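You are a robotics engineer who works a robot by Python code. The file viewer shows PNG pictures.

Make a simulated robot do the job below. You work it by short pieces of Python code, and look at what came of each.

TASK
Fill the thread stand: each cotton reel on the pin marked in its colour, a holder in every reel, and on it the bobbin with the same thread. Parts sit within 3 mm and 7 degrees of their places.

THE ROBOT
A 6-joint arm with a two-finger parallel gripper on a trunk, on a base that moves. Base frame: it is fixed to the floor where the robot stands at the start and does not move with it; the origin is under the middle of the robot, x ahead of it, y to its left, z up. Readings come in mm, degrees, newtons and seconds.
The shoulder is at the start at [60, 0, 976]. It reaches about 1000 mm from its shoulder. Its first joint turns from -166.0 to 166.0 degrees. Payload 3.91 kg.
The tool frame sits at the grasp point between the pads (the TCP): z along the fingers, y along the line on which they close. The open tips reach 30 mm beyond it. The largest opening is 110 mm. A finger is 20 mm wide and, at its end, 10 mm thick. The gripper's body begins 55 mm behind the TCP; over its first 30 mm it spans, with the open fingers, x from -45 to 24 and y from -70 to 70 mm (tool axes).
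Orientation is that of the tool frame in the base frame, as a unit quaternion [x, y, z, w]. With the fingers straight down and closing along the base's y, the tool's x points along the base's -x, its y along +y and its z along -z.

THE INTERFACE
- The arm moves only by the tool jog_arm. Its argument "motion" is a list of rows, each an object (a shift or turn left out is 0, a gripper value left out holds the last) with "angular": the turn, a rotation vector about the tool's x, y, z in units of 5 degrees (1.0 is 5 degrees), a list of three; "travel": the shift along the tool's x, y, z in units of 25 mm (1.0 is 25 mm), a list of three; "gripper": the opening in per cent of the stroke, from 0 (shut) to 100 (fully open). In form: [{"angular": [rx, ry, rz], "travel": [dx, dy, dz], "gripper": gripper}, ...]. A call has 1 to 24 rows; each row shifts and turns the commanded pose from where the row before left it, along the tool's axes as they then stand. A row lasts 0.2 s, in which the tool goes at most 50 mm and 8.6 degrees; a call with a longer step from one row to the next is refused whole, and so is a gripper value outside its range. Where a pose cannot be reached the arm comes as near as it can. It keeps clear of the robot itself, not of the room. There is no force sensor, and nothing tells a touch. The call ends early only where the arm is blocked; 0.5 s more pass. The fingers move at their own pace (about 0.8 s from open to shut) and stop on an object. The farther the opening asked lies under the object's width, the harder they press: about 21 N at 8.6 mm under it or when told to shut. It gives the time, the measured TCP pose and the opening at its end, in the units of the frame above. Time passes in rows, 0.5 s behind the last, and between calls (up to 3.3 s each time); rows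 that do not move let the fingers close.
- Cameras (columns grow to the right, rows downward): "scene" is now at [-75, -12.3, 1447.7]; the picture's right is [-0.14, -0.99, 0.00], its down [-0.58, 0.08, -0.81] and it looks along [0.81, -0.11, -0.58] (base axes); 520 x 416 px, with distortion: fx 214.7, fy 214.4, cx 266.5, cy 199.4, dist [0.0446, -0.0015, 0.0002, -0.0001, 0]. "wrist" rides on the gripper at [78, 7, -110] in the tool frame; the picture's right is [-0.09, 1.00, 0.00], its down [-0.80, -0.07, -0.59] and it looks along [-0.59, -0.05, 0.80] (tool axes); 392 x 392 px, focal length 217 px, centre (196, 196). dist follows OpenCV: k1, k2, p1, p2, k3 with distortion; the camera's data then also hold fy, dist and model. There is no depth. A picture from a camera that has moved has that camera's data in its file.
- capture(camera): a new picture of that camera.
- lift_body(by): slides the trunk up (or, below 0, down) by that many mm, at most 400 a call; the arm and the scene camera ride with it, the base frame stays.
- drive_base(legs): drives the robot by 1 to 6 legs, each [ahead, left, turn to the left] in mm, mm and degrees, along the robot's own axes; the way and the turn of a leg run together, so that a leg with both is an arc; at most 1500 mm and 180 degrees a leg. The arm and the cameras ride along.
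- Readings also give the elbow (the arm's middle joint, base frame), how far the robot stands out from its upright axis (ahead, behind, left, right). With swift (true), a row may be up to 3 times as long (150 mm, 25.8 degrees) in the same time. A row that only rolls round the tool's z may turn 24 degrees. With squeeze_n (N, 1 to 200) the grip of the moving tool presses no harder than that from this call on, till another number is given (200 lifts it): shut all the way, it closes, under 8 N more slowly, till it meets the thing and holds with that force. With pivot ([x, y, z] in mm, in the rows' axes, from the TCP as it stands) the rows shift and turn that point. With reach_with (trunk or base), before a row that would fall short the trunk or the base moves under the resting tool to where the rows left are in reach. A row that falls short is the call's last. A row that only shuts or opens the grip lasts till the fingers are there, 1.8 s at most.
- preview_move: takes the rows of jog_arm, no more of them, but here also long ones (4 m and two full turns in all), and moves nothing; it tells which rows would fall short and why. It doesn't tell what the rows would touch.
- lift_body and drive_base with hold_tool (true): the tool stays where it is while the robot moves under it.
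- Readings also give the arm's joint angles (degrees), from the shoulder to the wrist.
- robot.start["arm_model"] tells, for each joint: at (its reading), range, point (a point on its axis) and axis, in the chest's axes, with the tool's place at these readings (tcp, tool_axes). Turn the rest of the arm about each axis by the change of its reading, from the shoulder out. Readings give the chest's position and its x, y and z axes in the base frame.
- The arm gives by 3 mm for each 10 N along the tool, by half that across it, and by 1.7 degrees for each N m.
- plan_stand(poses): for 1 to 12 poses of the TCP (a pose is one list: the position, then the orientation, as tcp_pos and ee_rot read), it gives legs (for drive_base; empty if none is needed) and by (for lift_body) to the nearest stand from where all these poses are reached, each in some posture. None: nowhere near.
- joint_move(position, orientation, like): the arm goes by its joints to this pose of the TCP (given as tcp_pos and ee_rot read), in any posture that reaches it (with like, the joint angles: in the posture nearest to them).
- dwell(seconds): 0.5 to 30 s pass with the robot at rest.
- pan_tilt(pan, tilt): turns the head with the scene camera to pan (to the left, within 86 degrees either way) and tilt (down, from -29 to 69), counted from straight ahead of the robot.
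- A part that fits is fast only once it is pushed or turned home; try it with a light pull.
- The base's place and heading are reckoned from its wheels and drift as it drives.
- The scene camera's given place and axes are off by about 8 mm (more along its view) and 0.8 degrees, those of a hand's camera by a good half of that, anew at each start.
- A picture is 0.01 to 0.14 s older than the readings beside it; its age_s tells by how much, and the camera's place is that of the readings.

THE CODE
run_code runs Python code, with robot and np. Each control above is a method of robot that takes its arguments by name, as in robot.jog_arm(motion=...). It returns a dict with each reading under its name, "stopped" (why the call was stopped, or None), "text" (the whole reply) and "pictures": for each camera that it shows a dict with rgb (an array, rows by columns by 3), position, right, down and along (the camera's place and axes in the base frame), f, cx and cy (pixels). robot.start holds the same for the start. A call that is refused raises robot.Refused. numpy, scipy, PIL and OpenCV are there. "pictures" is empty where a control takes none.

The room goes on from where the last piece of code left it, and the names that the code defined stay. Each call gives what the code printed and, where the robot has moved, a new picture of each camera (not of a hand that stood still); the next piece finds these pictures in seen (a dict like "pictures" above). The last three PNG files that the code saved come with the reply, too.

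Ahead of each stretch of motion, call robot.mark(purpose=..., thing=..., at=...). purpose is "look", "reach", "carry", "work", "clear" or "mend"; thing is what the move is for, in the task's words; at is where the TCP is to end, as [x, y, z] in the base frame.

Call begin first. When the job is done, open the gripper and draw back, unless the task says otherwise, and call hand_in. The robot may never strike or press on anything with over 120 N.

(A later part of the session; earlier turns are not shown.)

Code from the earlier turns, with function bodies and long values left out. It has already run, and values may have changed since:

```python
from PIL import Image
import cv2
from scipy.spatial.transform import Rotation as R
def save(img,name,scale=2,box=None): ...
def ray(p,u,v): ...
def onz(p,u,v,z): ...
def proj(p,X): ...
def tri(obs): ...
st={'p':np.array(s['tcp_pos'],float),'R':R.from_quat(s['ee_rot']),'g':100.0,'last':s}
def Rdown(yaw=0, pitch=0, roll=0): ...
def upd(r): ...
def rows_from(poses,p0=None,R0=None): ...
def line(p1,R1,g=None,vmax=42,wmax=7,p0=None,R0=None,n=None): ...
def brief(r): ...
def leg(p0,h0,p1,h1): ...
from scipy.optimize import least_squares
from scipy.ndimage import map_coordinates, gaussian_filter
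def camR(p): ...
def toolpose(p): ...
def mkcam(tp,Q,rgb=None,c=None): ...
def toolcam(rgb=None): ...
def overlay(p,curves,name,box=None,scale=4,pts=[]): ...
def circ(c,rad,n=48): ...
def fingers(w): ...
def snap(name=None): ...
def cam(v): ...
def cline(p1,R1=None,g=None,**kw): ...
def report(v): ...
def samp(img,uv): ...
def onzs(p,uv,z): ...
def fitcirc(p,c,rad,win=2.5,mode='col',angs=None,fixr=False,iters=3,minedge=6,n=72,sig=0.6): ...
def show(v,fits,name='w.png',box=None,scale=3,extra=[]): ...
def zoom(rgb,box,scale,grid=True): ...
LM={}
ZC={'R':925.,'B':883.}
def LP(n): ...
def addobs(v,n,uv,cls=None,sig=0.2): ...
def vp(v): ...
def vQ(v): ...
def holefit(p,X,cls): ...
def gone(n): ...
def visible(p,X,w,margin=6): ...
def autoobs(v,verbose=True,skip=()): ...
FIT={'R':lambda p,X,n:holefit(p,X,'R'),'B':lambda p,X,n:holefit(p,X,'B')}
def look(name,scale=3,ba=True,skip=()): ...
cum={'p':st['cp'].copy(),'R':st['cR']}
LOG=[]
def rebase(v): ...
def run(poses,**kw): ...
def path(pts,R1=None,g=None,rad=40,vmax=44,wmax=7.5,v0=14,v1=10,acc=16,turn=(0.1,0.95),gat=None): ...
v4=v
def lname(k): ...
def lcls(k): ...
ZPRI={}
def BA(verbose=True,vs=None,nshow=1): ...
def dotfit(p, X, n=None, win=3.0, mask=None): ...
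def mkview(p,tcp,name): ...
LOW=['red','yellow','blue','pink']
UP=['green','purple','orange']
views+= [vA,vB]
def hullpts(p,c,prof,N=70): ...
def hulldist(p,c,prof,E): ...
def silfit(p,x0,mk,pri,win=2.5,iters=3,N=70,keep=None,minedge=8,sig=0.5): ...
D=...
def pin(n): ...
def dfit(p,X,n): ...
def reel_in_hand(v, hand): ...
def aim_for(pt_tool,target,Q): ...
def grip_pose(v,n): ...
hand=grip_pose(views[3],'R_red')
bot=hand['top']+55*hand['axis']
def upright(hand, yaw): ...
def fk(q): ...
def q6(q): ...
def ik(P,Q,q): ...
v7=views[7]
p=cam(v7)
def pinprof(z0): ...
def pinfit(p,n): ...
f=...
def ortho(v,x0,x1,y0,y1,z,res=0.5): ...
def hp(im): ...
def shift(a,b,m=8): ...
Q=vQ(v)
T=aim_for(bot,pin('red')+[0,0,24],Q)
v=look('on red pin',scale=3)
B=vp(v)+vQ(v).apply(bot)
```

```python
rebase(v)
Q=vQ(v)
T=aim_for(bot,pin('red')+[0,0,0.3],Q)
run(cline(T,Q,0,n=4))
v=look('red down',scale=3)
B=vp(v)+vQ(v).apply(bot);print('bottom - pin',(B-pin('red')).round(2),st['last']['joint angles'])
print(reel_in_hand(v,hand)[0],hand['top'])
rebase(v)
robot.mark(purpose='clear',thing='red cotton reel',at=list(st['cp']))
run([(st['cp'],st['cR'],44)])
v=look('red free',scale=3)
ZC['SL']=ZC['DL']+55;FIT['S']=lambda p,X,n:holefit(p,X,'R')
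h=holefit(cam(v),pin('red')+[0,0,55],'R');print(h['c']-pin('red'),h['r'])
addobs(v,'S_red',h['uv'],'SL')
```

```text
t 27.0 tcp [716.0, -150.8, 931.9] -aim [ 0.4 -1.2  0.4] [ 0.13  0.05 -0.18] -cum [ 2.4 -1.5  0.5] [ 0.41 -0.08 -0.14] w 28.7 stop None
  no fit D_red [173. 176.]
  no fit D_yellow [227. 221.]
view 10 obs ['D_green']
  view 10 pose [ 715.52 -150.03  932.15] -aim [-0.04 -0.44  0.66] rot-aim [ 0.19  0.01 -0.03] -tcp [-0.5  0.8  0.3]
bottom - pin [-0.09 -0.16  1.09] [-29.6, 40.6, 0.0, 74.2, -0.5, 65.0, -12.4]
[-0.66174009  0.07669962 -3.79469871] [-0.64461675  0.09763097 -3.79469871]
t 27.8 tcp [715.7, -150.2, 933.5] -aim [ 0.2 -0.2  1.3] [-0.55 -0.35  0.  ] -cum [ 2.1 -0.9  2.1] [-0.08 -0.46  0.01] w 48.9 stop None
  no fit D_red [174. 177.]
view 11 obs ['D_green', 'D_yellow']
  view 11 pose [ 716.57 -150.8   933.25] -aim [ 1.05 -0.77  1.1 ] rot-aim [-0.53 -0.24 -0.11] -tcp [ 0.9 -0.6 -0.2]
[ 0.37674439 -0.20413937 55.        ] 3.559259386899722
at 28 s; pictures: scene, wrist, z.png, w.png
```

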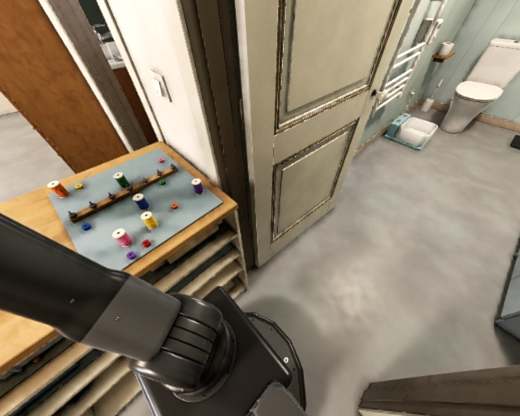

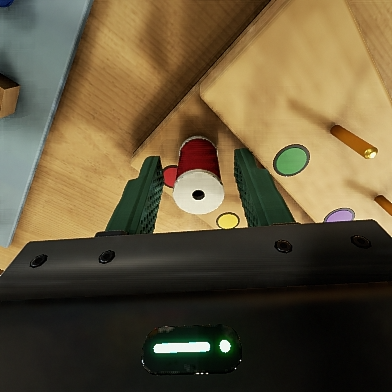

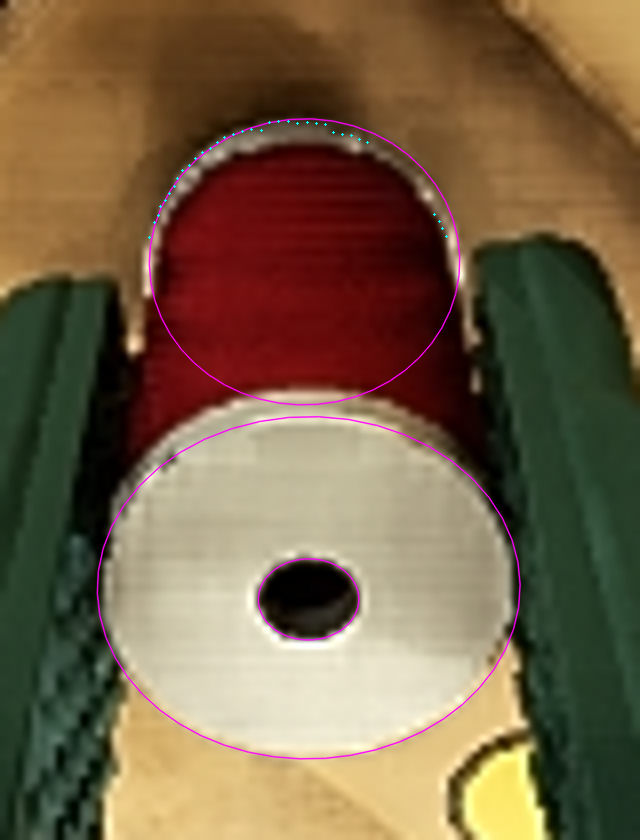

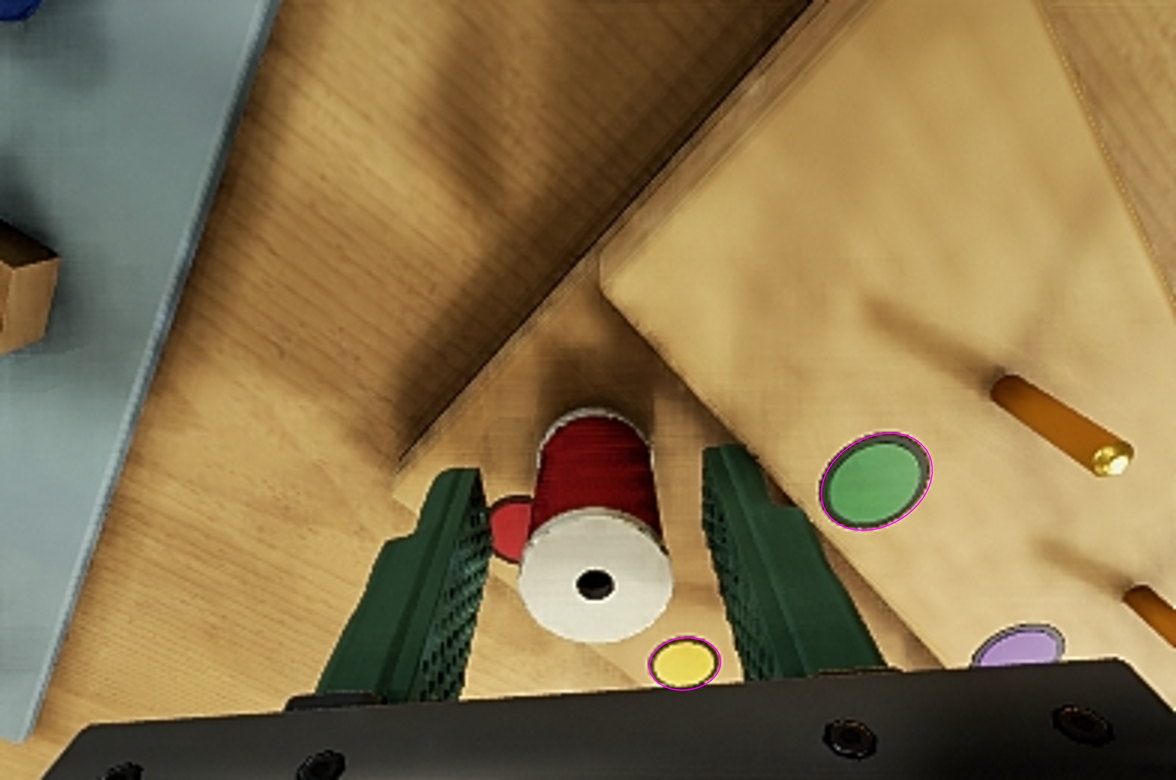

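```python
a,b=views[10],views[11]
print(a['obs'],b['obs'])
def pshift(A,B,u,vv,hw=16,m=5):
    A=hp(A)[vv-hw:vv+hw,u-hw:u+hw];B=hp(B)[vv-hw-m:vv+hw+m,u-hw-m:u+hw+m];c=cv2.matchTemplate(B,A,cv2.TM_CCOEFF_NORMED);i,j=np.unravel_index(c.argmax(),c.shape)
    if not(0<i<2*m and 0<j<2*m): return None
    di=(c[i-1,j]-c[i+1,j])/(2*(c[i-1,j]-2*c[i,j]+c[i+1,j]));dj=(c[i,j-1]-c[i,j+1])/(2*(c[i,j-1]-2*c[i,j]+c[i,j+1]))
    return np.round([j+dj-m,i+di-m,c.max()],2)
for (u,vv,z) in[(292,160,910),(365,150,935),(205,90,910),(22,100,880),(260,25,900),(330,60,910),(198,194,935),(80,180,863),(340,22,910)]:
    X=onz(cam(a),u,vv,z);print((u,vv),pshift(a['rgb'],b['rgb'],u,vv),'predicted',(proj(cam(b),X)[0]-[u,vv]).round(2))
for v in views[7:]:
    print(v['id'],(v['Q']*R.from_quat([0,1,0,0]).inv()).as_euler('ZYX',degrees=True).round(2),v['tp'].round(1),v['tcp'],v['raw']['age_s'])
for L in LOG: print(L['q'],L['t'])
```

```text
{'D_green': (array([291.17159615, 159.93903645]), 0.15)} {'D_green': (array([291.24876016, 161.08798707]), 0.15), 'D_yellow': (array([227.89317092, 221.33958084]), 0.3), 'S_red': (array([198.46764034, 195.12348285]), 0.2)}
(292, 160) [0.11 1.15 0.99] predicted [0.04 1.12]
(365, 150) [-0.37  1.03  0.99] predicted [-1.11  0.89]
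(205, 90) [0.69 1.88 0.96] predicted [1.14 2.42]
(22, 100) [1.72 1.82 0.96] predicted [3.74 2.62]
(260, 25) [-0.18  2.79  0.97] predicted [-0.08  4.01]
(330, 60) [-0.73  1.67  0.98] predicted [-1.28  2.89]
(198, 194) [-0.07  0.17  0.99] predicted [1.33 0.68]
(80, 180) [0.4  1.08 0.97] predicted [1.9  1.57]
(340, 22) [-0.98  2.93  0.98] predicted [-1.84  3.98]
7 [120.02   0.17  -0.39] [ 712.1 -151.   972.2] [ 714.4 -149.5  971.6] 0.041
8 [119.95   0.13  -0.5 ] [ 713.4 -149.7  968.4] [ 715.9 -149.3  969.2] 0.023
9 [120.01   0.14  -0.37] [ 713.  -149.5  954.5] [ 715.  -148.4  954.4] 0.021
10 [120.    -0.01  -0.48] [ 712.8 -150.4  932. ] [ 716.  -150.8  931.9] 0.035
11 [119.88   0.56  -0.41] [ 714.6 -152.3  933.6] [ 715.7 -150.2  933.5] 0.033
[-16.3, 23.5, 0.0, 105.8, -0.1, 51.2, -26.0] 20.2
[-29.4, 36.5, 0.0, 67.1, 0.1, 76.3, -12.9] 22.6
[-29.8, 38.1, 0.0, 71.6, -0.4, 70.3, -12.3] 24.0
[-29.6, 38.4, 0.0, 71.5, -0.4, 70.0, -12.4] 24.9
[-29.7, 39.4, 0.0, 72.5, -0.5, 68.0, -12.4] 26.0
[-29.6, 40.6, 0.0, 74.2, -0.5, 65.0, -12.4] 27.0
[-29.7, 40.8, 0.0, 73.9, -0.6, 65.7, -12.3] 27.8
at 28 s; pictures: none, as the robot has not moved
```

```python
pts=[(292,160,910),(365,150,935),(205,90,910),(22,100,880),(260,25,890),(330,60,910),(80,180,863),(340,22,910),(140,150,875),(60,30,866)]
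D=[(onz(cam(a),u,vv,z),np.array([u,vv])+pshift(a['rgb'],b['rgb'],u,vv)[:2]) for u,vv,z in pts]
def f(x):
    c=mkcam(vp(a)+x[:3],R.from_rotvec(np.radians(x[3:]))*vQ(a));return (proj(c,np.array([d[0] for d in D]))-np.array([d[1] for d in D])).ravel()
o=least_squares(f,np.zeros(6),loss='soft_l1',f_scale=0.1);print(o.x.round(2),f(o.x).std(),np.sqrt(np.diag(np.linalg.inv(o.jac.T@o.jac))).round(2)*0.1)
print('readings',np.degrees((b['Q']*a['Q'].inv()).as_rotvec()).round(2))
```

```text
Traceback (most recent call last):
  File "code35", line 2, in <module>
    D=[(onz(cam(a),u,vv,z),np.array([u,vv])+pshift(a['rgb'],b['rgb'],u,vv)[:2]) for u,vv,z in pts]
                                            ~~~~~~~~~~~~~~~~~~~~~~~~~~~~~~^^^^
TypeError: 'NoneType' object is not subscriptable
at 28 s; pictures: none, as the robot has not moved
```

```python
D=[]
for u,vv,z in pts:
    sh=pshift(a['rgb'],b['rgb'],u,vv)
    if sh is not None and sh[2]>0.9: D.append((onz(cam(a),u,vv,z),np.array([u,vv])+sh[:2]))
def f(x):
    c=mkcam(vp(a)+x[:3],R.from_rotvec(np.radians(x[3:]))*vQ(a));return (proj(c,np.array([d[0] for d in D]))-np.array([d[1] for d in D])).ravel()
o=least_squares(f,np.zeros(6),loss='soft_l1',f_scale=0.1);print(len(D),o.x.round(2),f(o.x).std(),np.sqrt(np.diag(np.linalg.inv(o.jac.T@o.jac))).round(2)*0.1)
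print('readings',np.degrees((b['Q']*a['Q'].inv()).as_rotvec()).round(2))
```

```text
8 [ 0.71 -0.54  0.16 -0.47 -0.14  0.  ] 0.1653260405444438 [0.071 0.053 0.094 0.081 0.065 0.027]
readings [-0.53 -0.24 -0.12]
at 28 s; pictures: none, as the robot has not moved
```

```python
ZPRI[('SL','DL')]=(55,0.5);ZPRI[('SU','SL')]=(30,0.2)
ZC['SU']=ZC['SL']+30
def pinobs(p,X,n):
    c=n[2:];top=proj(p,X+[0,0,28])[0];base=proj(p,X)[0];d=(top-base)/np.linalg.norm(top-base)
    f=silfit(p,[X[0],X[1],2.93],pinprof(X[2]),[3,3,0.05],keep=lambda uv:(uv-top)@d<0,win=2,iters=2)
    if f is None or f['frac']<0.55 or f['rms']>0.2: return None
    c=np.r_[f['x'][:2],X[2]]
    return dict(c=c,r=f['x'][2],uv=proj(p,c)[0],sig=0.3)
FIT['P']=pinobs
for n in LOW+UP: LM['P_'+n]=dict(xy=pin(n)[:2],cls='DL' if n in LOW else 'DU')
for vv in views:
    if vv.get('loose'): continue
    p=cam(vv)
    for n in LOW+UP:
        if n=='red' and vv['id']>4: continue
        X=LP('P_'+n)
        if visible(p,X,0) and visible(p,X+[0,0,20],0):
            f=pinobs(p,X,'P_'+n)
            if f and np.linalg.norm(f['uv']-proj(p,X)[0])<1.5: vv['obs']['P_'+n]=(f['uv'],0.3)
gone('P_red')
BA(2)
for n in LOW+UP: print(n,(LP('P_'+n)-pin(n)).round(2),sum('P_'+n in vv['obs'] for vv in views))
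def inhand(v,X): return vQ(v).inv().apply(X-vp(v))
def reach_reel(n,yaw,via,g=42):
    X=LP('R_'+n);rebase(views[-1])
    robot.mark(purpose='reach',thing=n+' cotton reel',at=[X[0],X[1],X[2]-4])
    run(path(via+[[X[0],X[1],X[2]+46]],Rdown(yaw),g,rad=[28]+[60]*(len(via)-1),turn=(0.2,0.95)))
    v=look('pre '+n)
    print('reel in tool frame',inhand(v,LP('R_'+n)).round(2),'seen' if 'R_'+n in v['obs'] else 'NOT SEEN')
    return v
v=reach_reel('yellow',75,[[716,-150,1005]])
```

```text
cal r [ 0.09 -0.15  0.1 ] [0.12 0.1  0.07] t [-6.92 -0.01  6.6 ] [0.47 0.31 0.81] fin [ 9.79 29.93  0.4 ] dt0 [ 0.66 -2.06 -0.1 ]
Z {'B': (878.43, 1.37), 'DL': (880.39, 1.22), 'DU': (910.4, 1.17), 'R': (921.77, 1.09), 'SL': (935.39, 1.32)}
px rms 0.082 n 67 finger 0.2 camread [0.49 0.48 0.58] tcpread [0.61 0.63 0.67] rot [0.006 0.013 0.007]
  view 11 pose [ 716.56 -150.77  933.2 ] -aim [ 1.04 -0.75  1.05] rot-aim [-0.53 -0.25 -0.1 ] -tcp [ 0.9 -0.6 -0.3]
red [-0.08  0.15  0.  ] 2
yellow [-0.2  -0.15  0.  ] 1
blue [-0.2  -0.08  0.  ] 1
pink [ 0.01 -0.    0.  ] 0
green [-0.14  0.09  0.  ] 6
purple [-0.27  0.06  0.  ] 4
orange [-0.07 -0.01  0.  ] 1
t 31.4 tcp [975.0, -349.3, 965.9] -aim [ 0.8  0.2 -1.9] [-0.12  0.34  0.05] -cum [ 3.1 -1.7  1.7] [-0.17 -0.02 -0.05] w 46.7 stop None
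view 12 obs ['R_pink', 'R_yellow', 'B_orange', 'B_purple', 'B_red']
  view 12 pose [ 975.58 -349.37  965.98] -aim [ 1.34  0.08 -1.79] rot-aim [-0.26  0.4   0.23] -tcp [ 0.6 -0.1  0.1]
reel in tool frame [ 0.13  1.07 44.52] seen
at 31 s; pictures: scene, wrist, w.png
```

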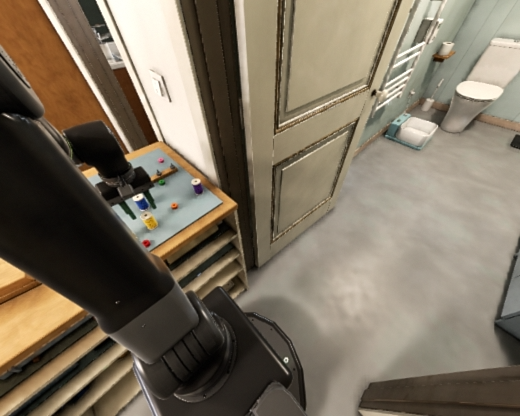

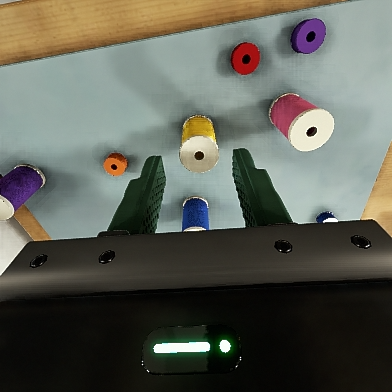

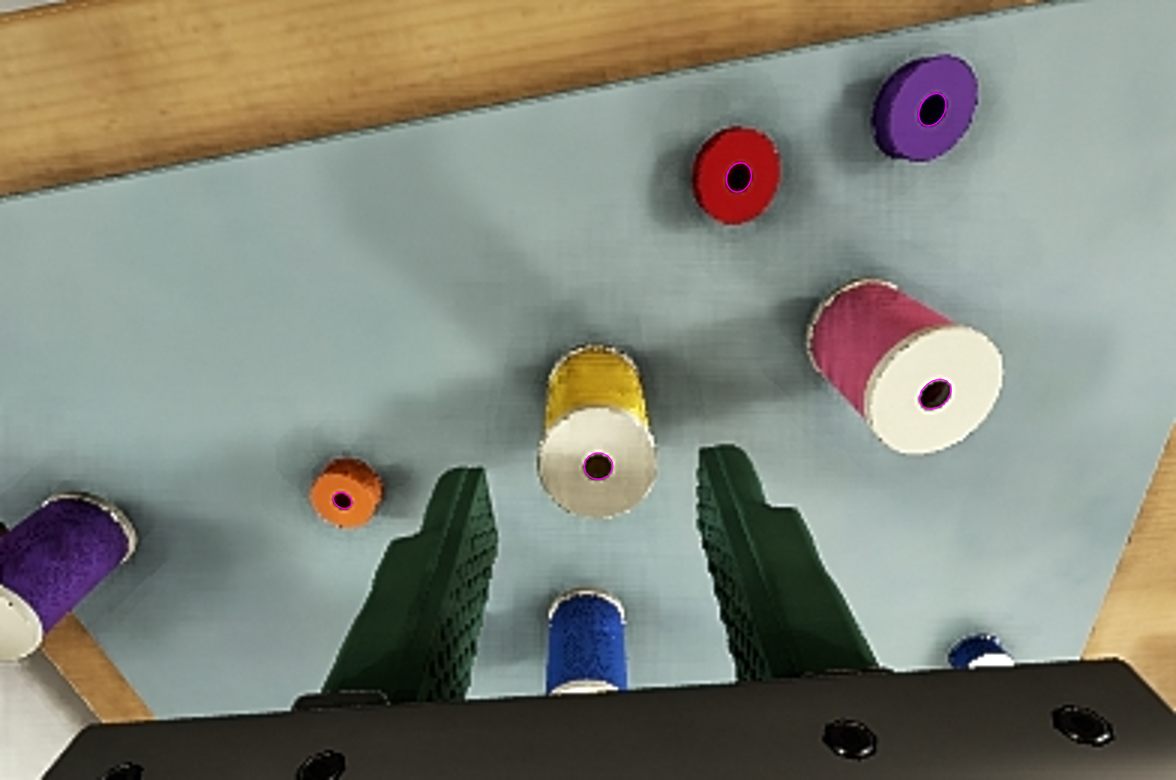

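```python
OFF=[]
def note_off(v): OFF.append(np.r_[vp(v)-cum['p'],np.degrees((vQ(v)*cum['R'].inv()).as_rotvec())])
def base_long():
    note_off(views[-1]);o=np.mean(OFF[-8:],0)
    st['cp']=cum['p']+o[:3];st['cR']=R.from_rotvec(np.radians(o[3:]))*cum['R']
OFF+=[np.array([2.2,-1.0,0.8,0.05,-0.12,0.0])]*3
def take_reel(n,yaw):
    global hand,bot
    v=views[-1];assert 'R_'+n in v['obs'];rebase(v);note_off(v);X=LP('R_'+n)
    P=path([[X[0],X[1],X[2]-4]],Rdown(yaw),None,vmax=22,v1=8);P.append((P[-1][0],P[-1][1],0))
    run(P);gone('R_'+n)
    v=look('grip '+n);hand=grip_pose(v,'R_'+n);hand['axis'][1]=0;bot=hand['top']+55*hand['axis']
    assert 27.5<v['w']<30.5,v['w']
def carry_reel(n,yaw,zc,via=[]):
    base_long();Q=upright(hand,yaw);T=aim_for(bot,pin(n)+[0,0,33+5],Q)
    robot.mark(purpose='carry',thing=n+' cotton reel',at=list(T-[0,0,38]))
    c=st['cp'];zc2=max(zc,T[2]+30)
    run(path([[c[0],c[1],zc]]+via+[[T[0],T[1],zc2],T],Q,0,rad=[45]+[60]*len(via)+[38],v1=6,turn=(0.15,0.85)))
    v=look('at pin '+n,skip=['P_'+n]);return check_reel(v,n)
def check_reel(v,n):
    B=vp(v)+vQ(v).apply(bot);t=reel_in_hand(v,hand)[0]
    print('bottom - pin',(B-pin(n)).round(2),'slip',(t-hand['top']).round(2));return v
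take_reel('yellow',75)
v=carry_reel('yellow',75,1015)
```

```text
t 33.5 tcp [973.0, -348.8, 918.1] -aim [-1.2  0.6  0.6] [ 0.32 -0.04 -0.11] -cum [ 2.5 -1.4  2.5] [ 0.01 -0.    0.02] w 29.2 stop None
view 13 obs ['R_pink', 'B_orange', 'B_purple', 'B_red']
  view 13 pose [ 972.43 -349.22  917.59] -aim [-1.78  0.2   0.12] rot-aim [ 0.49 -0.04 -0.17] -tcp [-0.6 -0.4 -0.5]
in hand by picture [ 0.17  0.02 -4.1 ] by old place [-0.32 -1.88 -4.1 ]
t 37.6 tcp [649.0, -122.6, 969.8] -aim [-0.7  1.7  0.3] [-0.14  0.08 -0.11] -cum [1.6 0.2 1.1] [-0.14  0.02 -0.09] w 29.2 stop None
  no fit D_yellow [196. 161.]
  no fit P_green [136.  21.]
  no fit P_orange [377.  20.]
view 14 obs ['D_red', 'D_green', 'D_purple', 'D_orange', 'D_pink', 'D_blue', 'S_red', 'P_blue', 'P_pink', 'P_purple']
  view 14 pose [ 648.56 -123.57  969.84] -aim [-1.11  0.69  0.3 ] rot-aim [-0.02  0.06 -0.19] -tcp [-0.4 -1.   0. ]
bottom - pin [-1.33  0.75 38.  ] slip [-0.05  0.    0.  ]
at 38 s; pictures: scene, wrist, w.png, z.png
```

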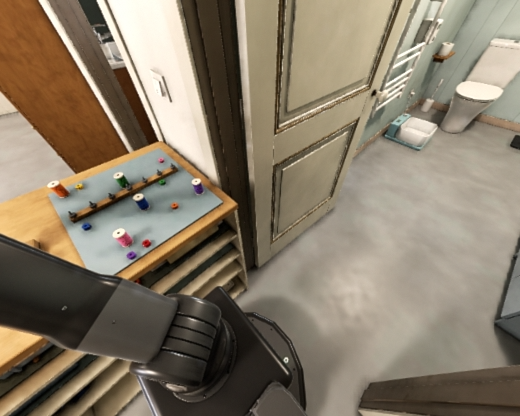

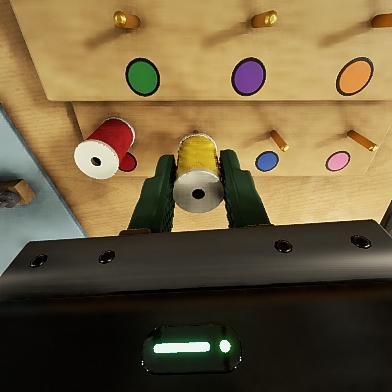

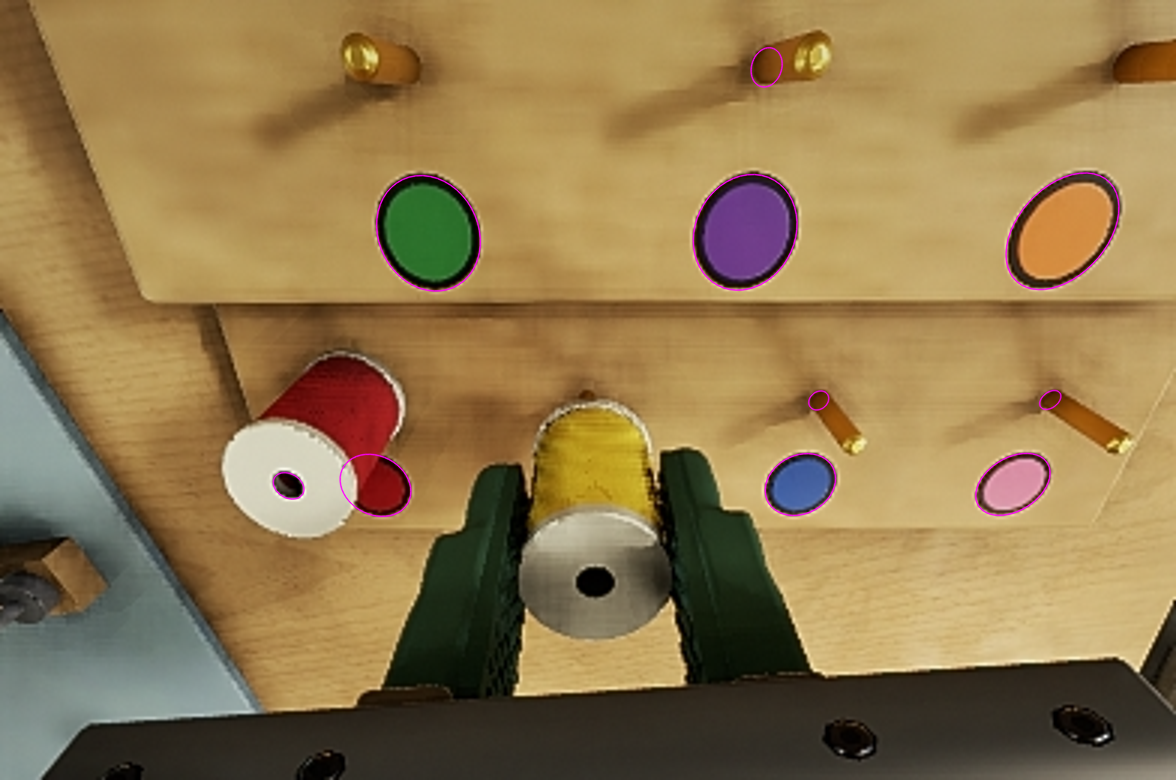

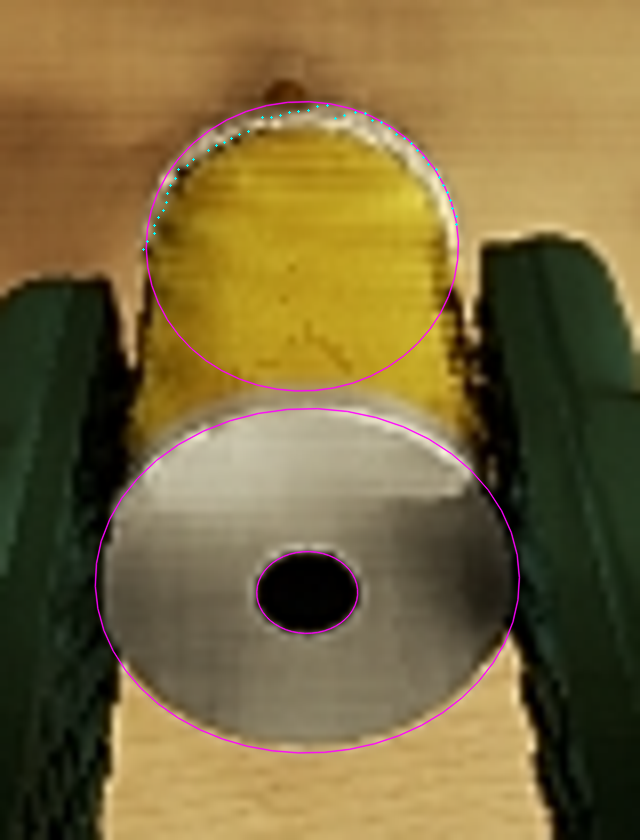

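```python
def seat_reel(n,g=40):
    v=views[-1];rebase(v);note_off(v);Q=vQ(v);X=pin(n)
    h0=(vp(v)+Q.apply(bot))[2]-X[2]
    hs=[max(h0-1.5,35.5),34.5,32,28,22,14,7,2,0.2]
    run([(aim_for(bot,X+[0,0,h],Q),Q,0) for h in hs])
    gone('P_'+n)
    v=look(n+' down');B=vp(v)+vQ(v).apply(bot)-X;t=reel_in_hand(v,hand)[0]-hand['top']
    print('bottom - pin',B.round(2),'slip',t.round(2))
    assert np.abs(t).max()<1.2 and B[2]<2.5 and np.linalg.norm(B[:2])<2
    rebase(v);robot.mark(purpose='clear',thing=n+' cotton reel',at=list(st['cp']+[0,0,60]))
    run([(st['cp'],st['cR'],g)])
    v=look(n+' free');c='SL' if n in LOW else 'SU'
    h=holefit(cam(v),np.r_[X[:2],ZC[c]],'R');print('top - pin',(h['c']-X).round(2),round(h['r'],2))
    addobs(v,'S_'+n,h['uv'],c);return v
v=seat_reel('yellow')
```

```text
t 39.8 tcp [651.3, -124.0, 932.4] -aim [1.4 0.3 0.4] [-0.03  0.09 -0.01] -cum [ 2.6 -0.4  1.5] [-0.05  0.09 -0.19] w 29.2 stop None
  no fit D_yellow [198. 183.]
  no fit P_pink [380. 151.]
  no fit P_green [122.  19.]
view 15 obs ['D_red', 'D_green', 'D_purple', 'D_pink', 'D_blue', 'S_red', 'P_blue', 'P_purple']
  view 15 pose [ 650.48 -124.47  931.99] -aim [ 0.59 -0.15 -0.06] rot-aim [0.1  0.1  0.02] -tcp [-0.8 -0.5 -0.4]
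bottom - pin [ 0.5  -0.06  0.14] slip [-0.07  0.01  0.  ]
t 40.5 tcp [652.0, -124.9, 931.4] -aim [ 1.5 -0.4 -0.6] [-0.23 -0.08 -0.03] -cum [ 3.3 -1.3  0.5] [-0.14  0.02 -0.19] w 44.3 stop None
  no fit D_red [118. 184.]
  no fit D_yellow [200. 184.]
  no fit P_pink [383. 152.]
  no fit P_green [126.  22.]
view 16 obs ['D_green', 'D_purple', 'D_pink', 'D_blue', 'S_red', 'P_blue', 'P_purple']
  view 16 pose [ 651.45 -125.24  931.85] -aim [ 0.97 -0.77 -0.14] rot-aim [-0.14  0.   -0.05] -tcp [-0.6 -0.3  0.4]
top - pin [ 0.61 -0.52 55.29] 3.59
at 41 s; pictures: scene, wrist, z.png, w.png
```

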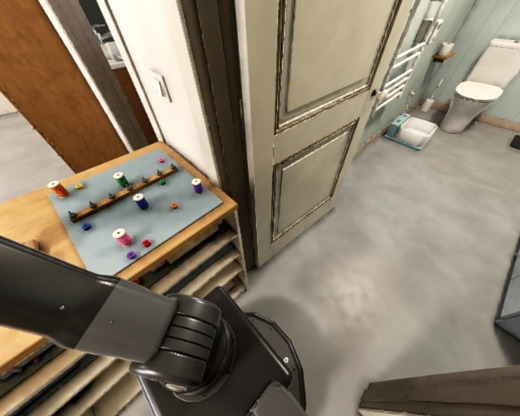

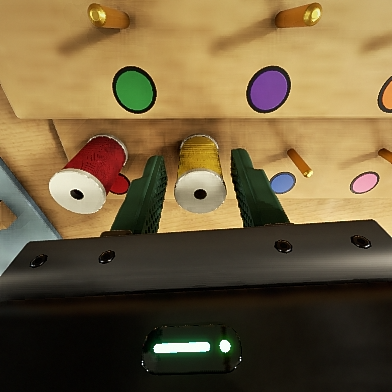

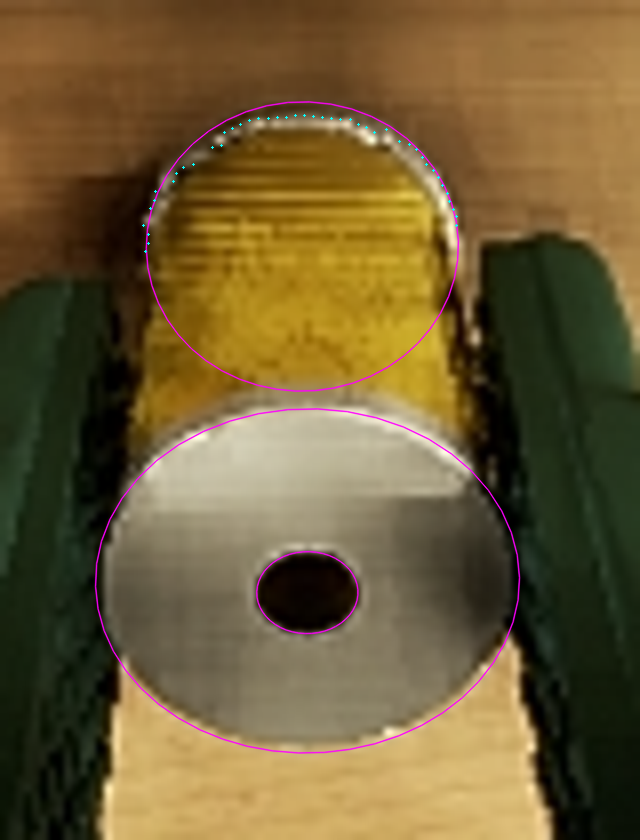

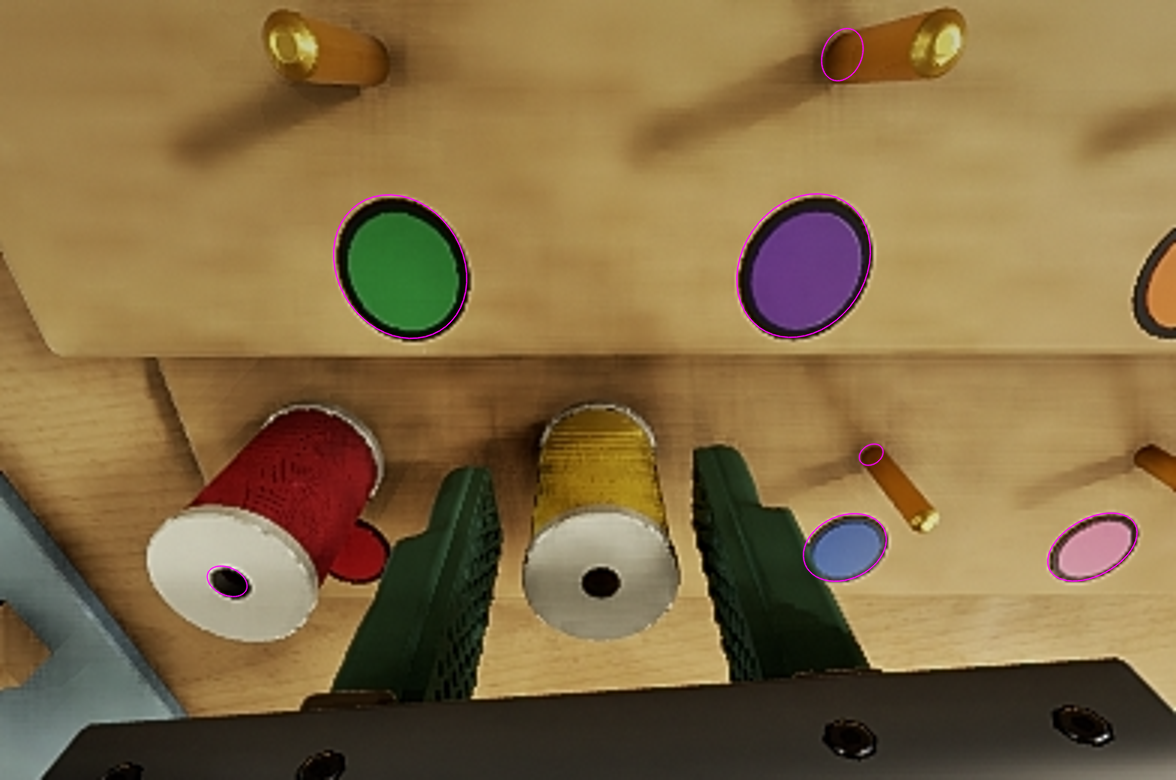

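```python
def reach_reel(n,yaw,zup,via=[],g=42):
    X=LP('R_'+n);base_long();c=st['cp']
    robot.mark(purpose='reach',thing=n+' cotton reel',at=[X[0],X[1],X[2]-4])
    run(path([[c[0],c[1],zup]]+via+[[X[0],X[1],X[2]+46]],Rdown(yaw),g,rad=[28]+[60]*len(via),turn=(0.2,0.95),gat=40))
    v=look('pre '+n)
    print('reel in tool frame',inhand(v,LP('R_'+n)).round(2),'seen' if 'R_'+n in v['obs'] else 'NOT SEEN')
    return v
v=reach_reel('blue',75,1005)
take_reel('blue',75)
v=carry_reel('blue',75,1015)
```

```text
t 44.3 tcp [1009.3, -264.4, 965.8] -aim [ 1.1  0.2 -2.1] [ 0.16 -0.02 -0.27] -cum [ 3.2 -1.3 -0.7] [ 0.15 -0.05 -0.32] w 46.1 stop None
  no fit B_green [121. 205.]
view 17 obs ['R_blue', 'B_blue', 'B_orange']
  view 17 pose [1008.64 -264.01  965.96] -aim [ 0.39  0.58 -1.91] rot-aim [ 0.01 -0.02 -0.16] -tcp [-0.7  0.4  0.2]
reel in tool frame [ 0.78  0.02 43.99] seen
t 46.5 tcp [1008.9, -264.5, 918.6] -aim [0.5 0.3 0.6] [-0.07  0.09  0.3 ] -cum [ 3.1 -0.7  0.1] [-0.07  0.04  0.1 ] w 29.1 stop None
  no fit B_orange [56. 65.]
view 18 obs []
in hand by picture [-0.47 -0.   -3.59] by old place [ 0.4  -0.18 -3.59]
t 50.9 tcp [584.1, -102.1, 969.6] -aim [ 0.1 -1.3 -1.1] [-0.13  0.09  0.3 ] -cum [ 2.6 -2.1 -0.5] [-0.16  0.05  0.25] w 29.1 stop None
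  no fit D_blue [197. 165.]
  no fit P_green [22. 26.]
  no fit P_purple [141.  27.]
view 19 obs ['D_red', 'D_green', 'D_purple', 'D_orange', 'D_pink', 'D_yellow', 'P_pink', 'P_orange', 'S_yellow']
  view 19 pose [ 584.12 -101.49  969.78] -aim [ 0.15 -0.71 -0.9 ] rot-aim [-0.07  0.02  0.35] -tcp [0.  0.6 0.2]
bottom - pin [ 0.25 -0.88 37.31] slip [-0.03 -0.    0.  ]
at 51 s; pictures: scene, wrist, w.png, z.png
```

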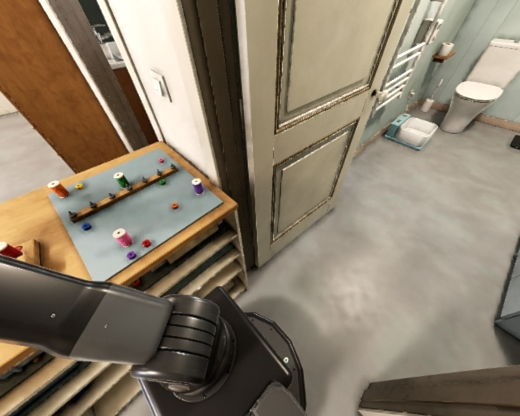

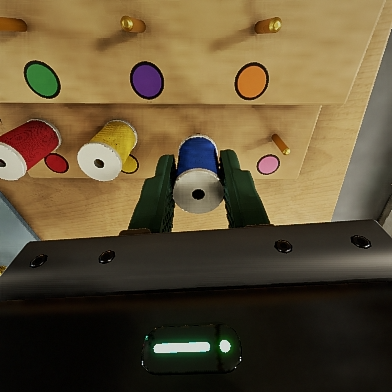

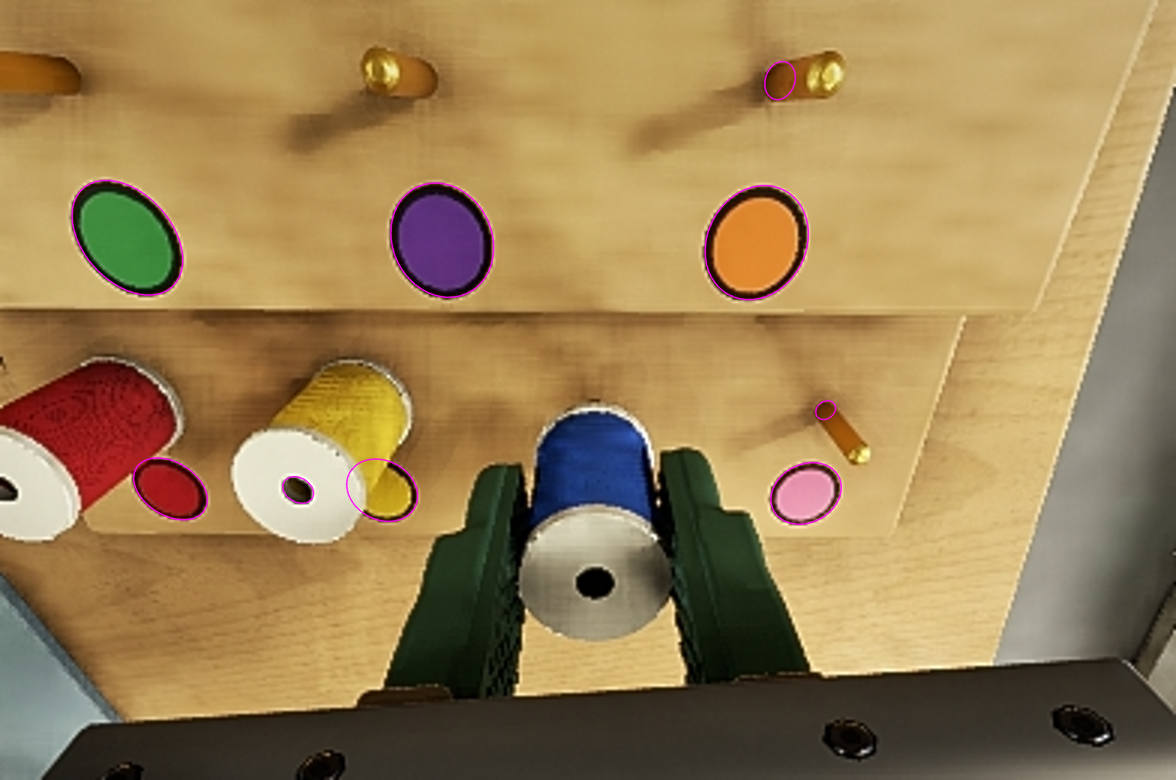

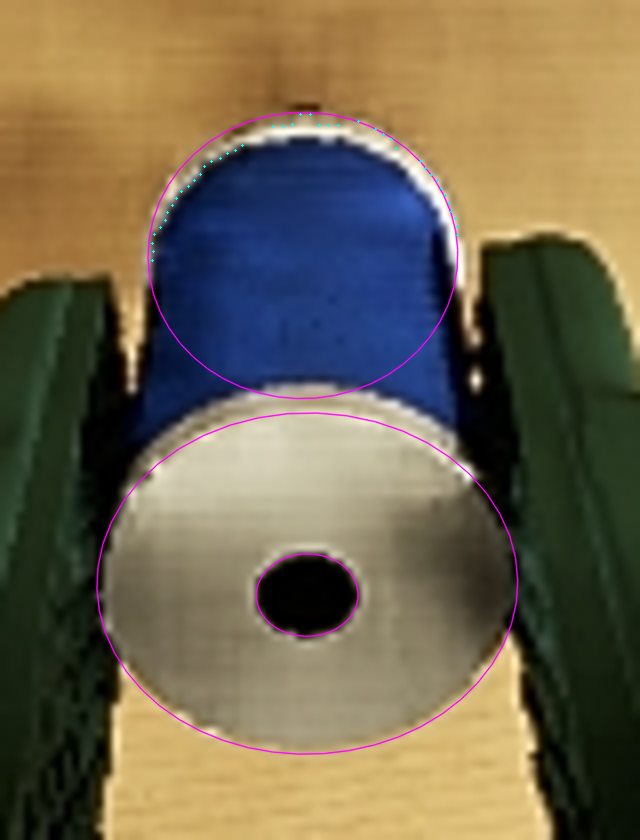

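```python
v=seat_reel('blue')
v=reach_reel('pink',75,1005)
```

```text
t 53.1 tcp [584.9, -100.4, 934.3] -aim [1.  0.2 1.6] [ 0.01 -0.02 -0.05] -cum [ 3.7 -1.4  1.3] [-0.09 -0.04  0.25] w 29.1 stop None
  no fit D_blue [198. 183.]
  no fit P_purple [126.  21.]
view 20 obs ['D_red', 'D_purple', 'D_orange', 'D_pink', 'D_yellow', 'P_pink', 'P_orange', 'S_yellow']
  view 20 pose [ 584.05 -100.78  934.64] -aim [ 0.18 -0.18  1.98] rot-aim [-0.05 -0.04 -0.  ] -tcp [-0.8 -0.4  0.3]
bottom - pin [ 0.21 -0.22  2.18] slip [-0.04 -0.01  0.  ]
t 53.9 tcp [584.6, -100.0, 934.0] -aim [ 0.5  0.8 -0.6] [-0.1   0.04 -0.62] -cum [ 3.4 -1.   1. ] [-0.25 -0.02 -0.32] w 44.2 stop None
  no fit D_blue [198. 183.]
view 21 obs ['D_red', 'D_purple', 'D_orange', 'D_pink', 'D_yellow', 'P_pink', 'P_purple', 'P_orange', 'S_yellow']
  view 21 pose [ 583.85 -100.3   934.18] -aim [-0.2   0.48 -0.46] rot-aim [-0.05 -0.04 -0.51] -tcp [-0.8 -0.3  0.2]
top - pin [-0.13 -0.19 55.22] 3.56
t 57.9 tcp [894.8, -340.6, 969.7] -aim [ 0.2 -0.9  1.7] [ 0.14 -0.18 -0.11] -cum [ 2.6 -2.3  2.9] [ 0.06 -0.2  -0.15] w 46.2 stop None
view 22 obs ['R_pink', 'B_orange', 'B_purple', 'B_red']
  view 22 pose [ 894.9  -341.22  968.64] -aim [ 0.34 -1.52  0.64] rot-aim [ 0.2  -0.05 -0.05] -tcp [ 0.1 -0.6 -1.1]
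reel in tool frame [-1.23  0.71 46.45] seen
at 58 s; pictures: scene, wrist, z.png, w.png
```

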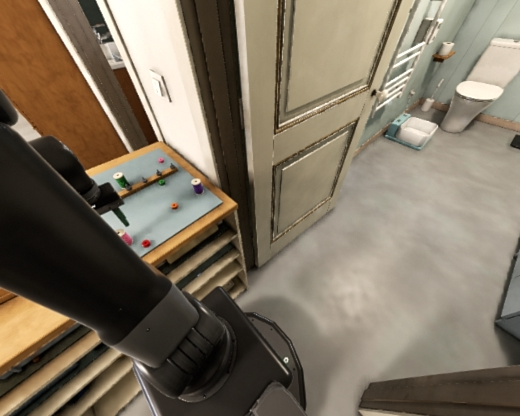

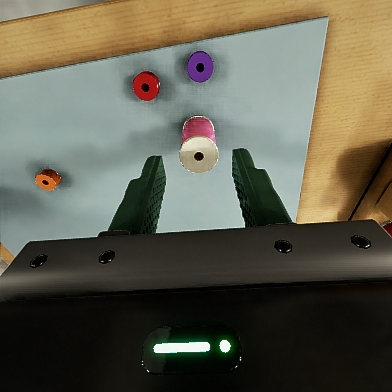

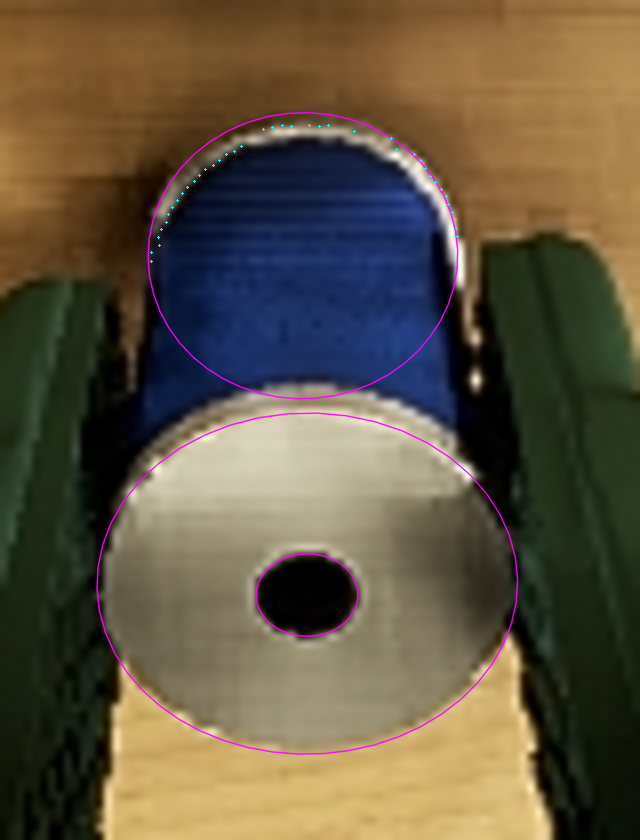

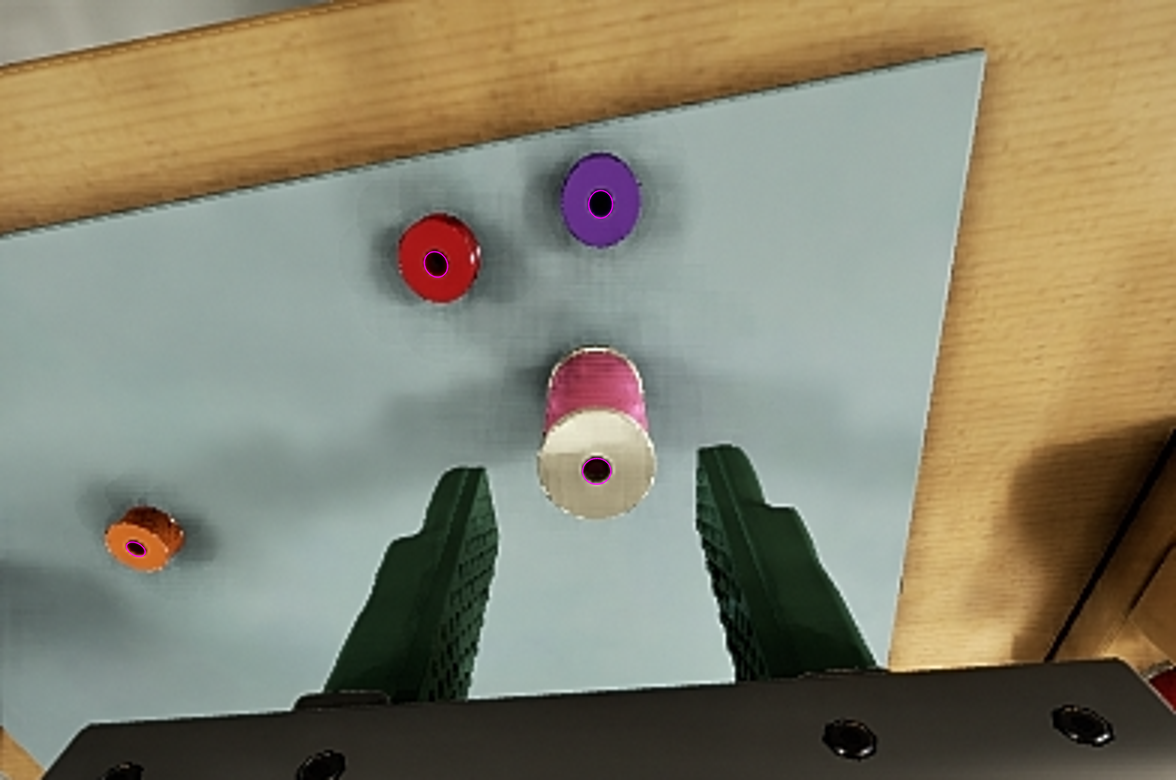

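```python
take_reel('pink',75)
v=carry_reel('pink',75,1015)
```

```text
t 60.1 tcp [894.2, -338.3, 916.3] -aim [-0.4  1.4 -1.9] [ 0.09  0.07 -0.11] -cum [ 2.4 -1.5 -0.1] [ 0.21  0.   -0.2 ] w 29.2 stop None
view 23 obs ['B_orange', 'B_purple', 'B_red']
  view 23 pose [ 894.67 -338.92  916.82] -aim [ 0.1   0.77 -1.38] rot-aim [-0.08  0.14 -0.08] -tcp [ 0.5 -0.6  0.5]
in hand by picture [ 0.39  0.1  -5.41] by old place [ 0.77 -0.08 -5.41]
t 64.2 tcp [519.2, -77.7, 970.0] -aim [ 0.4 -2.1  1.1] [ 0.11 -0.03 -0.11] -cum [ 3.3 -3.   1.3] [ 0.07 -0.05 -0.2 ] w 29.2 stop None
  no fit D_pink [198. 165.]
  no fit P_purple [22. 28.]
  no fit P_orange [140.  28.]
view 24 obs ['D_purple', 'D_orange', 'D_blue', 'D_yellow', 'S_blue']
  view 24 pose [518.45 -77.29 970.42] -aim [-0.3  -1.7   1.48] rot-aim [-0.    0.1  -0.05] -tcp [-0.8  0.4  0.4]
bottom - pin [-0.36 -1.69 39.56] slip [-0.01 -0.    0.  ]
at 64 s; pictures: scene, wrist, w.png, z.png
```

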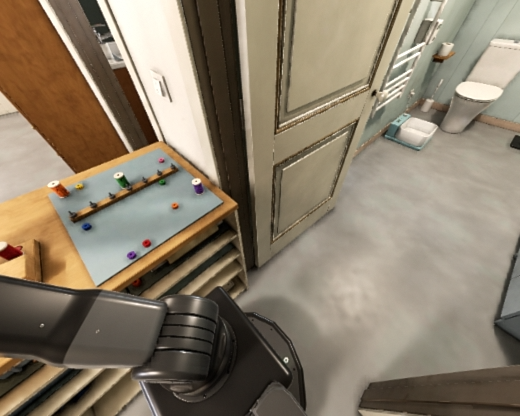

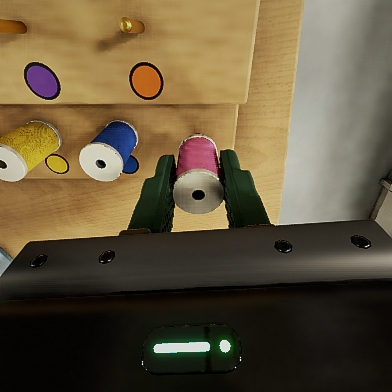

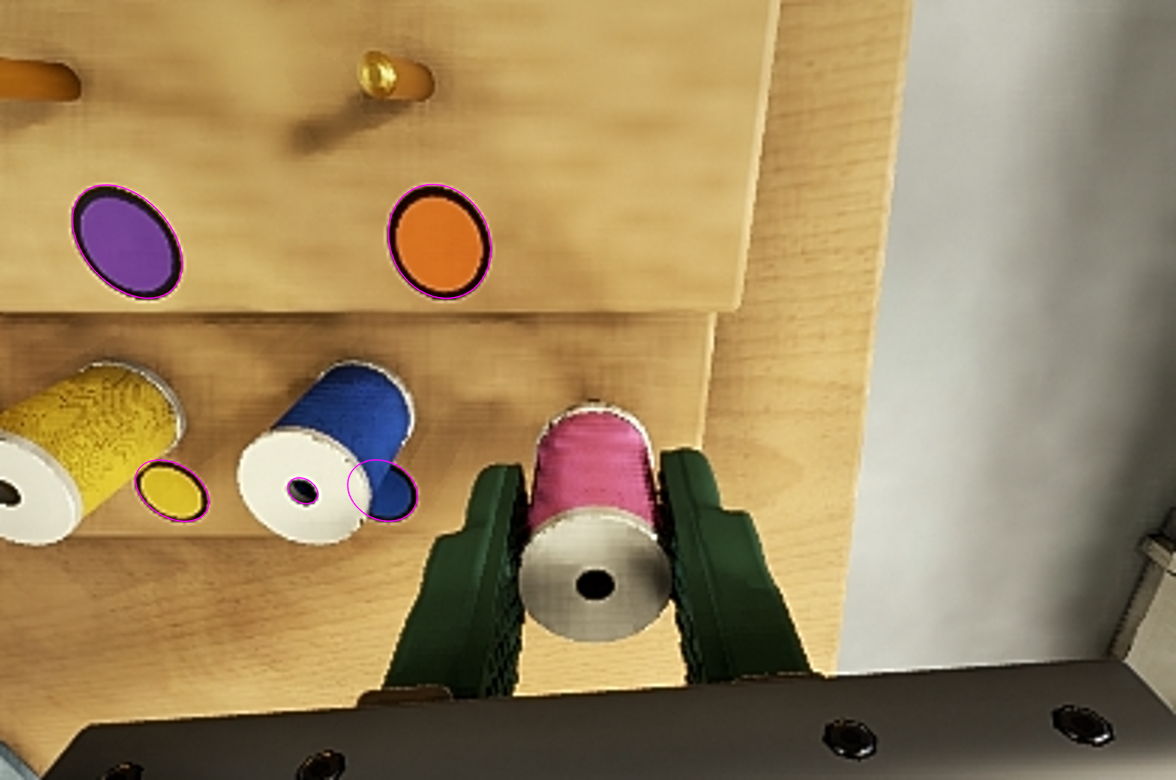

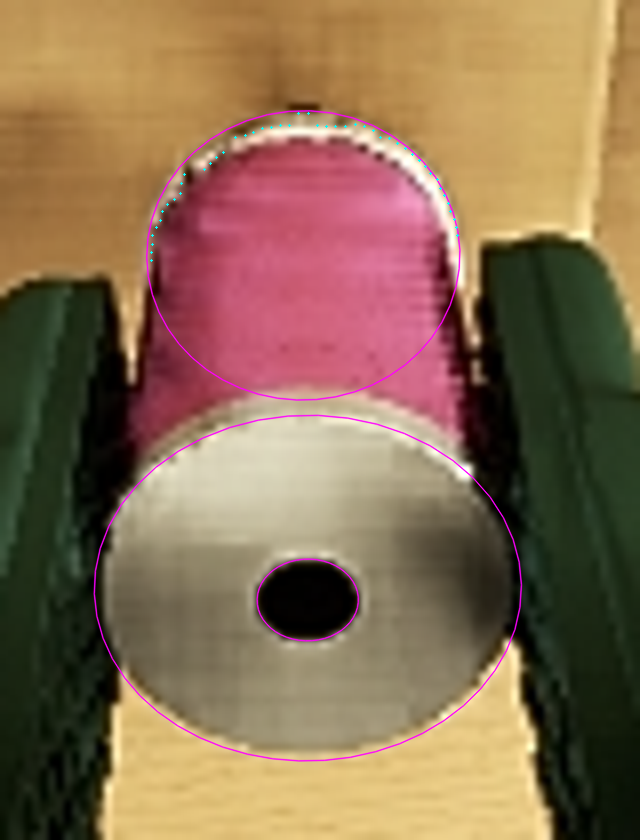

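```python
Fl=R.from_quat([0,1,0,0])
def flipcam(rgb):
    p=toolcam(rgb);return dict(p,position=Fl.apply(p['position']),right=Fl.apply(p['right']),down=Fl.apply(p['down']),along=Fl.apply(p['along']))
BA(2)
for ids,g in(([3,4,7,8,9,10],3),([13,14,15],13),([18,19,20],18),([23,24],23)):
    out=[]
    for i in ids:
        pf=flipcam(views[i]['rgb']);h=holefit(pf,[0,0,4],'R');f=fitcirc(pf,h['c'],14.8,mode='col',angs=(-75,75),n=60,win=1.5)
        out.append((round(float(h['r']),3),round(float(-h['c'][0]),2),round(float(f['r']),2),round(float(f['c'][0]+f['r']-h['c'][0]),2)))
    print(g,'z by pose',round(vp(views[g])[2]-ZC['R'],2),out)
```

```text
cal r [ 0.07 -0.18  0.12] [0.07 0.05 0.04] t [-6.58  0.11  6.08] [0.35 0.18 0.74] fin [ 9.84 29.94  0.57] dt0 [ 0.11 -2.15 -0.06]
Z {'B': (879.04, 0.91), 'DL': (881.28, 0.74), 'DU': (911.32, 0.72), 'R': (922.22, 0.86), 'SL': (936.27, 0.73)}
px rms 0.077 n 144 finger 0.23 camread [0.68 0.64 0.58] tcpread [0.59 0.56 0.57] rot [0.011 0.013 0.015]
  view 24 pose [518.45 -77.29 970.42] -aim [-0.3  -1.7   1.48] rot-aim [-0.    0.1  -0.05] -tcp [-0.8  0.4  0.4]
3 z by pose -4.21 [(3.584, -0.6, 15.26, 14.65), (3.59, -0.6, 14.97, 14.67), (3.589, -0.6, 14.92, 14.69), (3.579, -0.6, 14.98, 14.7), (3.581, -0.6, 14.85, 14.68), (3.587, -0.61, 15.05, 14.72)]
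13 z by pose -4.5 [(3.616, 0.04, 15.01, 14.43), (3.591, 0.01, 14.97, 14.43), (3.604, -0.0, 14.93, 14.42)]
18 z by pose -3.83 [(3.615, -0.17, 14.55, 14.64), (3.629, -0.21, 14.72, 14.57), (3.627, -0.22, 14.81, 14.54)]
23 z by pose -5.42 [(3.622, -0.64, 14.86, 14.57), (3.613, -0.65, 15.06, 14.5)]
at 64 s; pictures: none, as the robot has not moved
```

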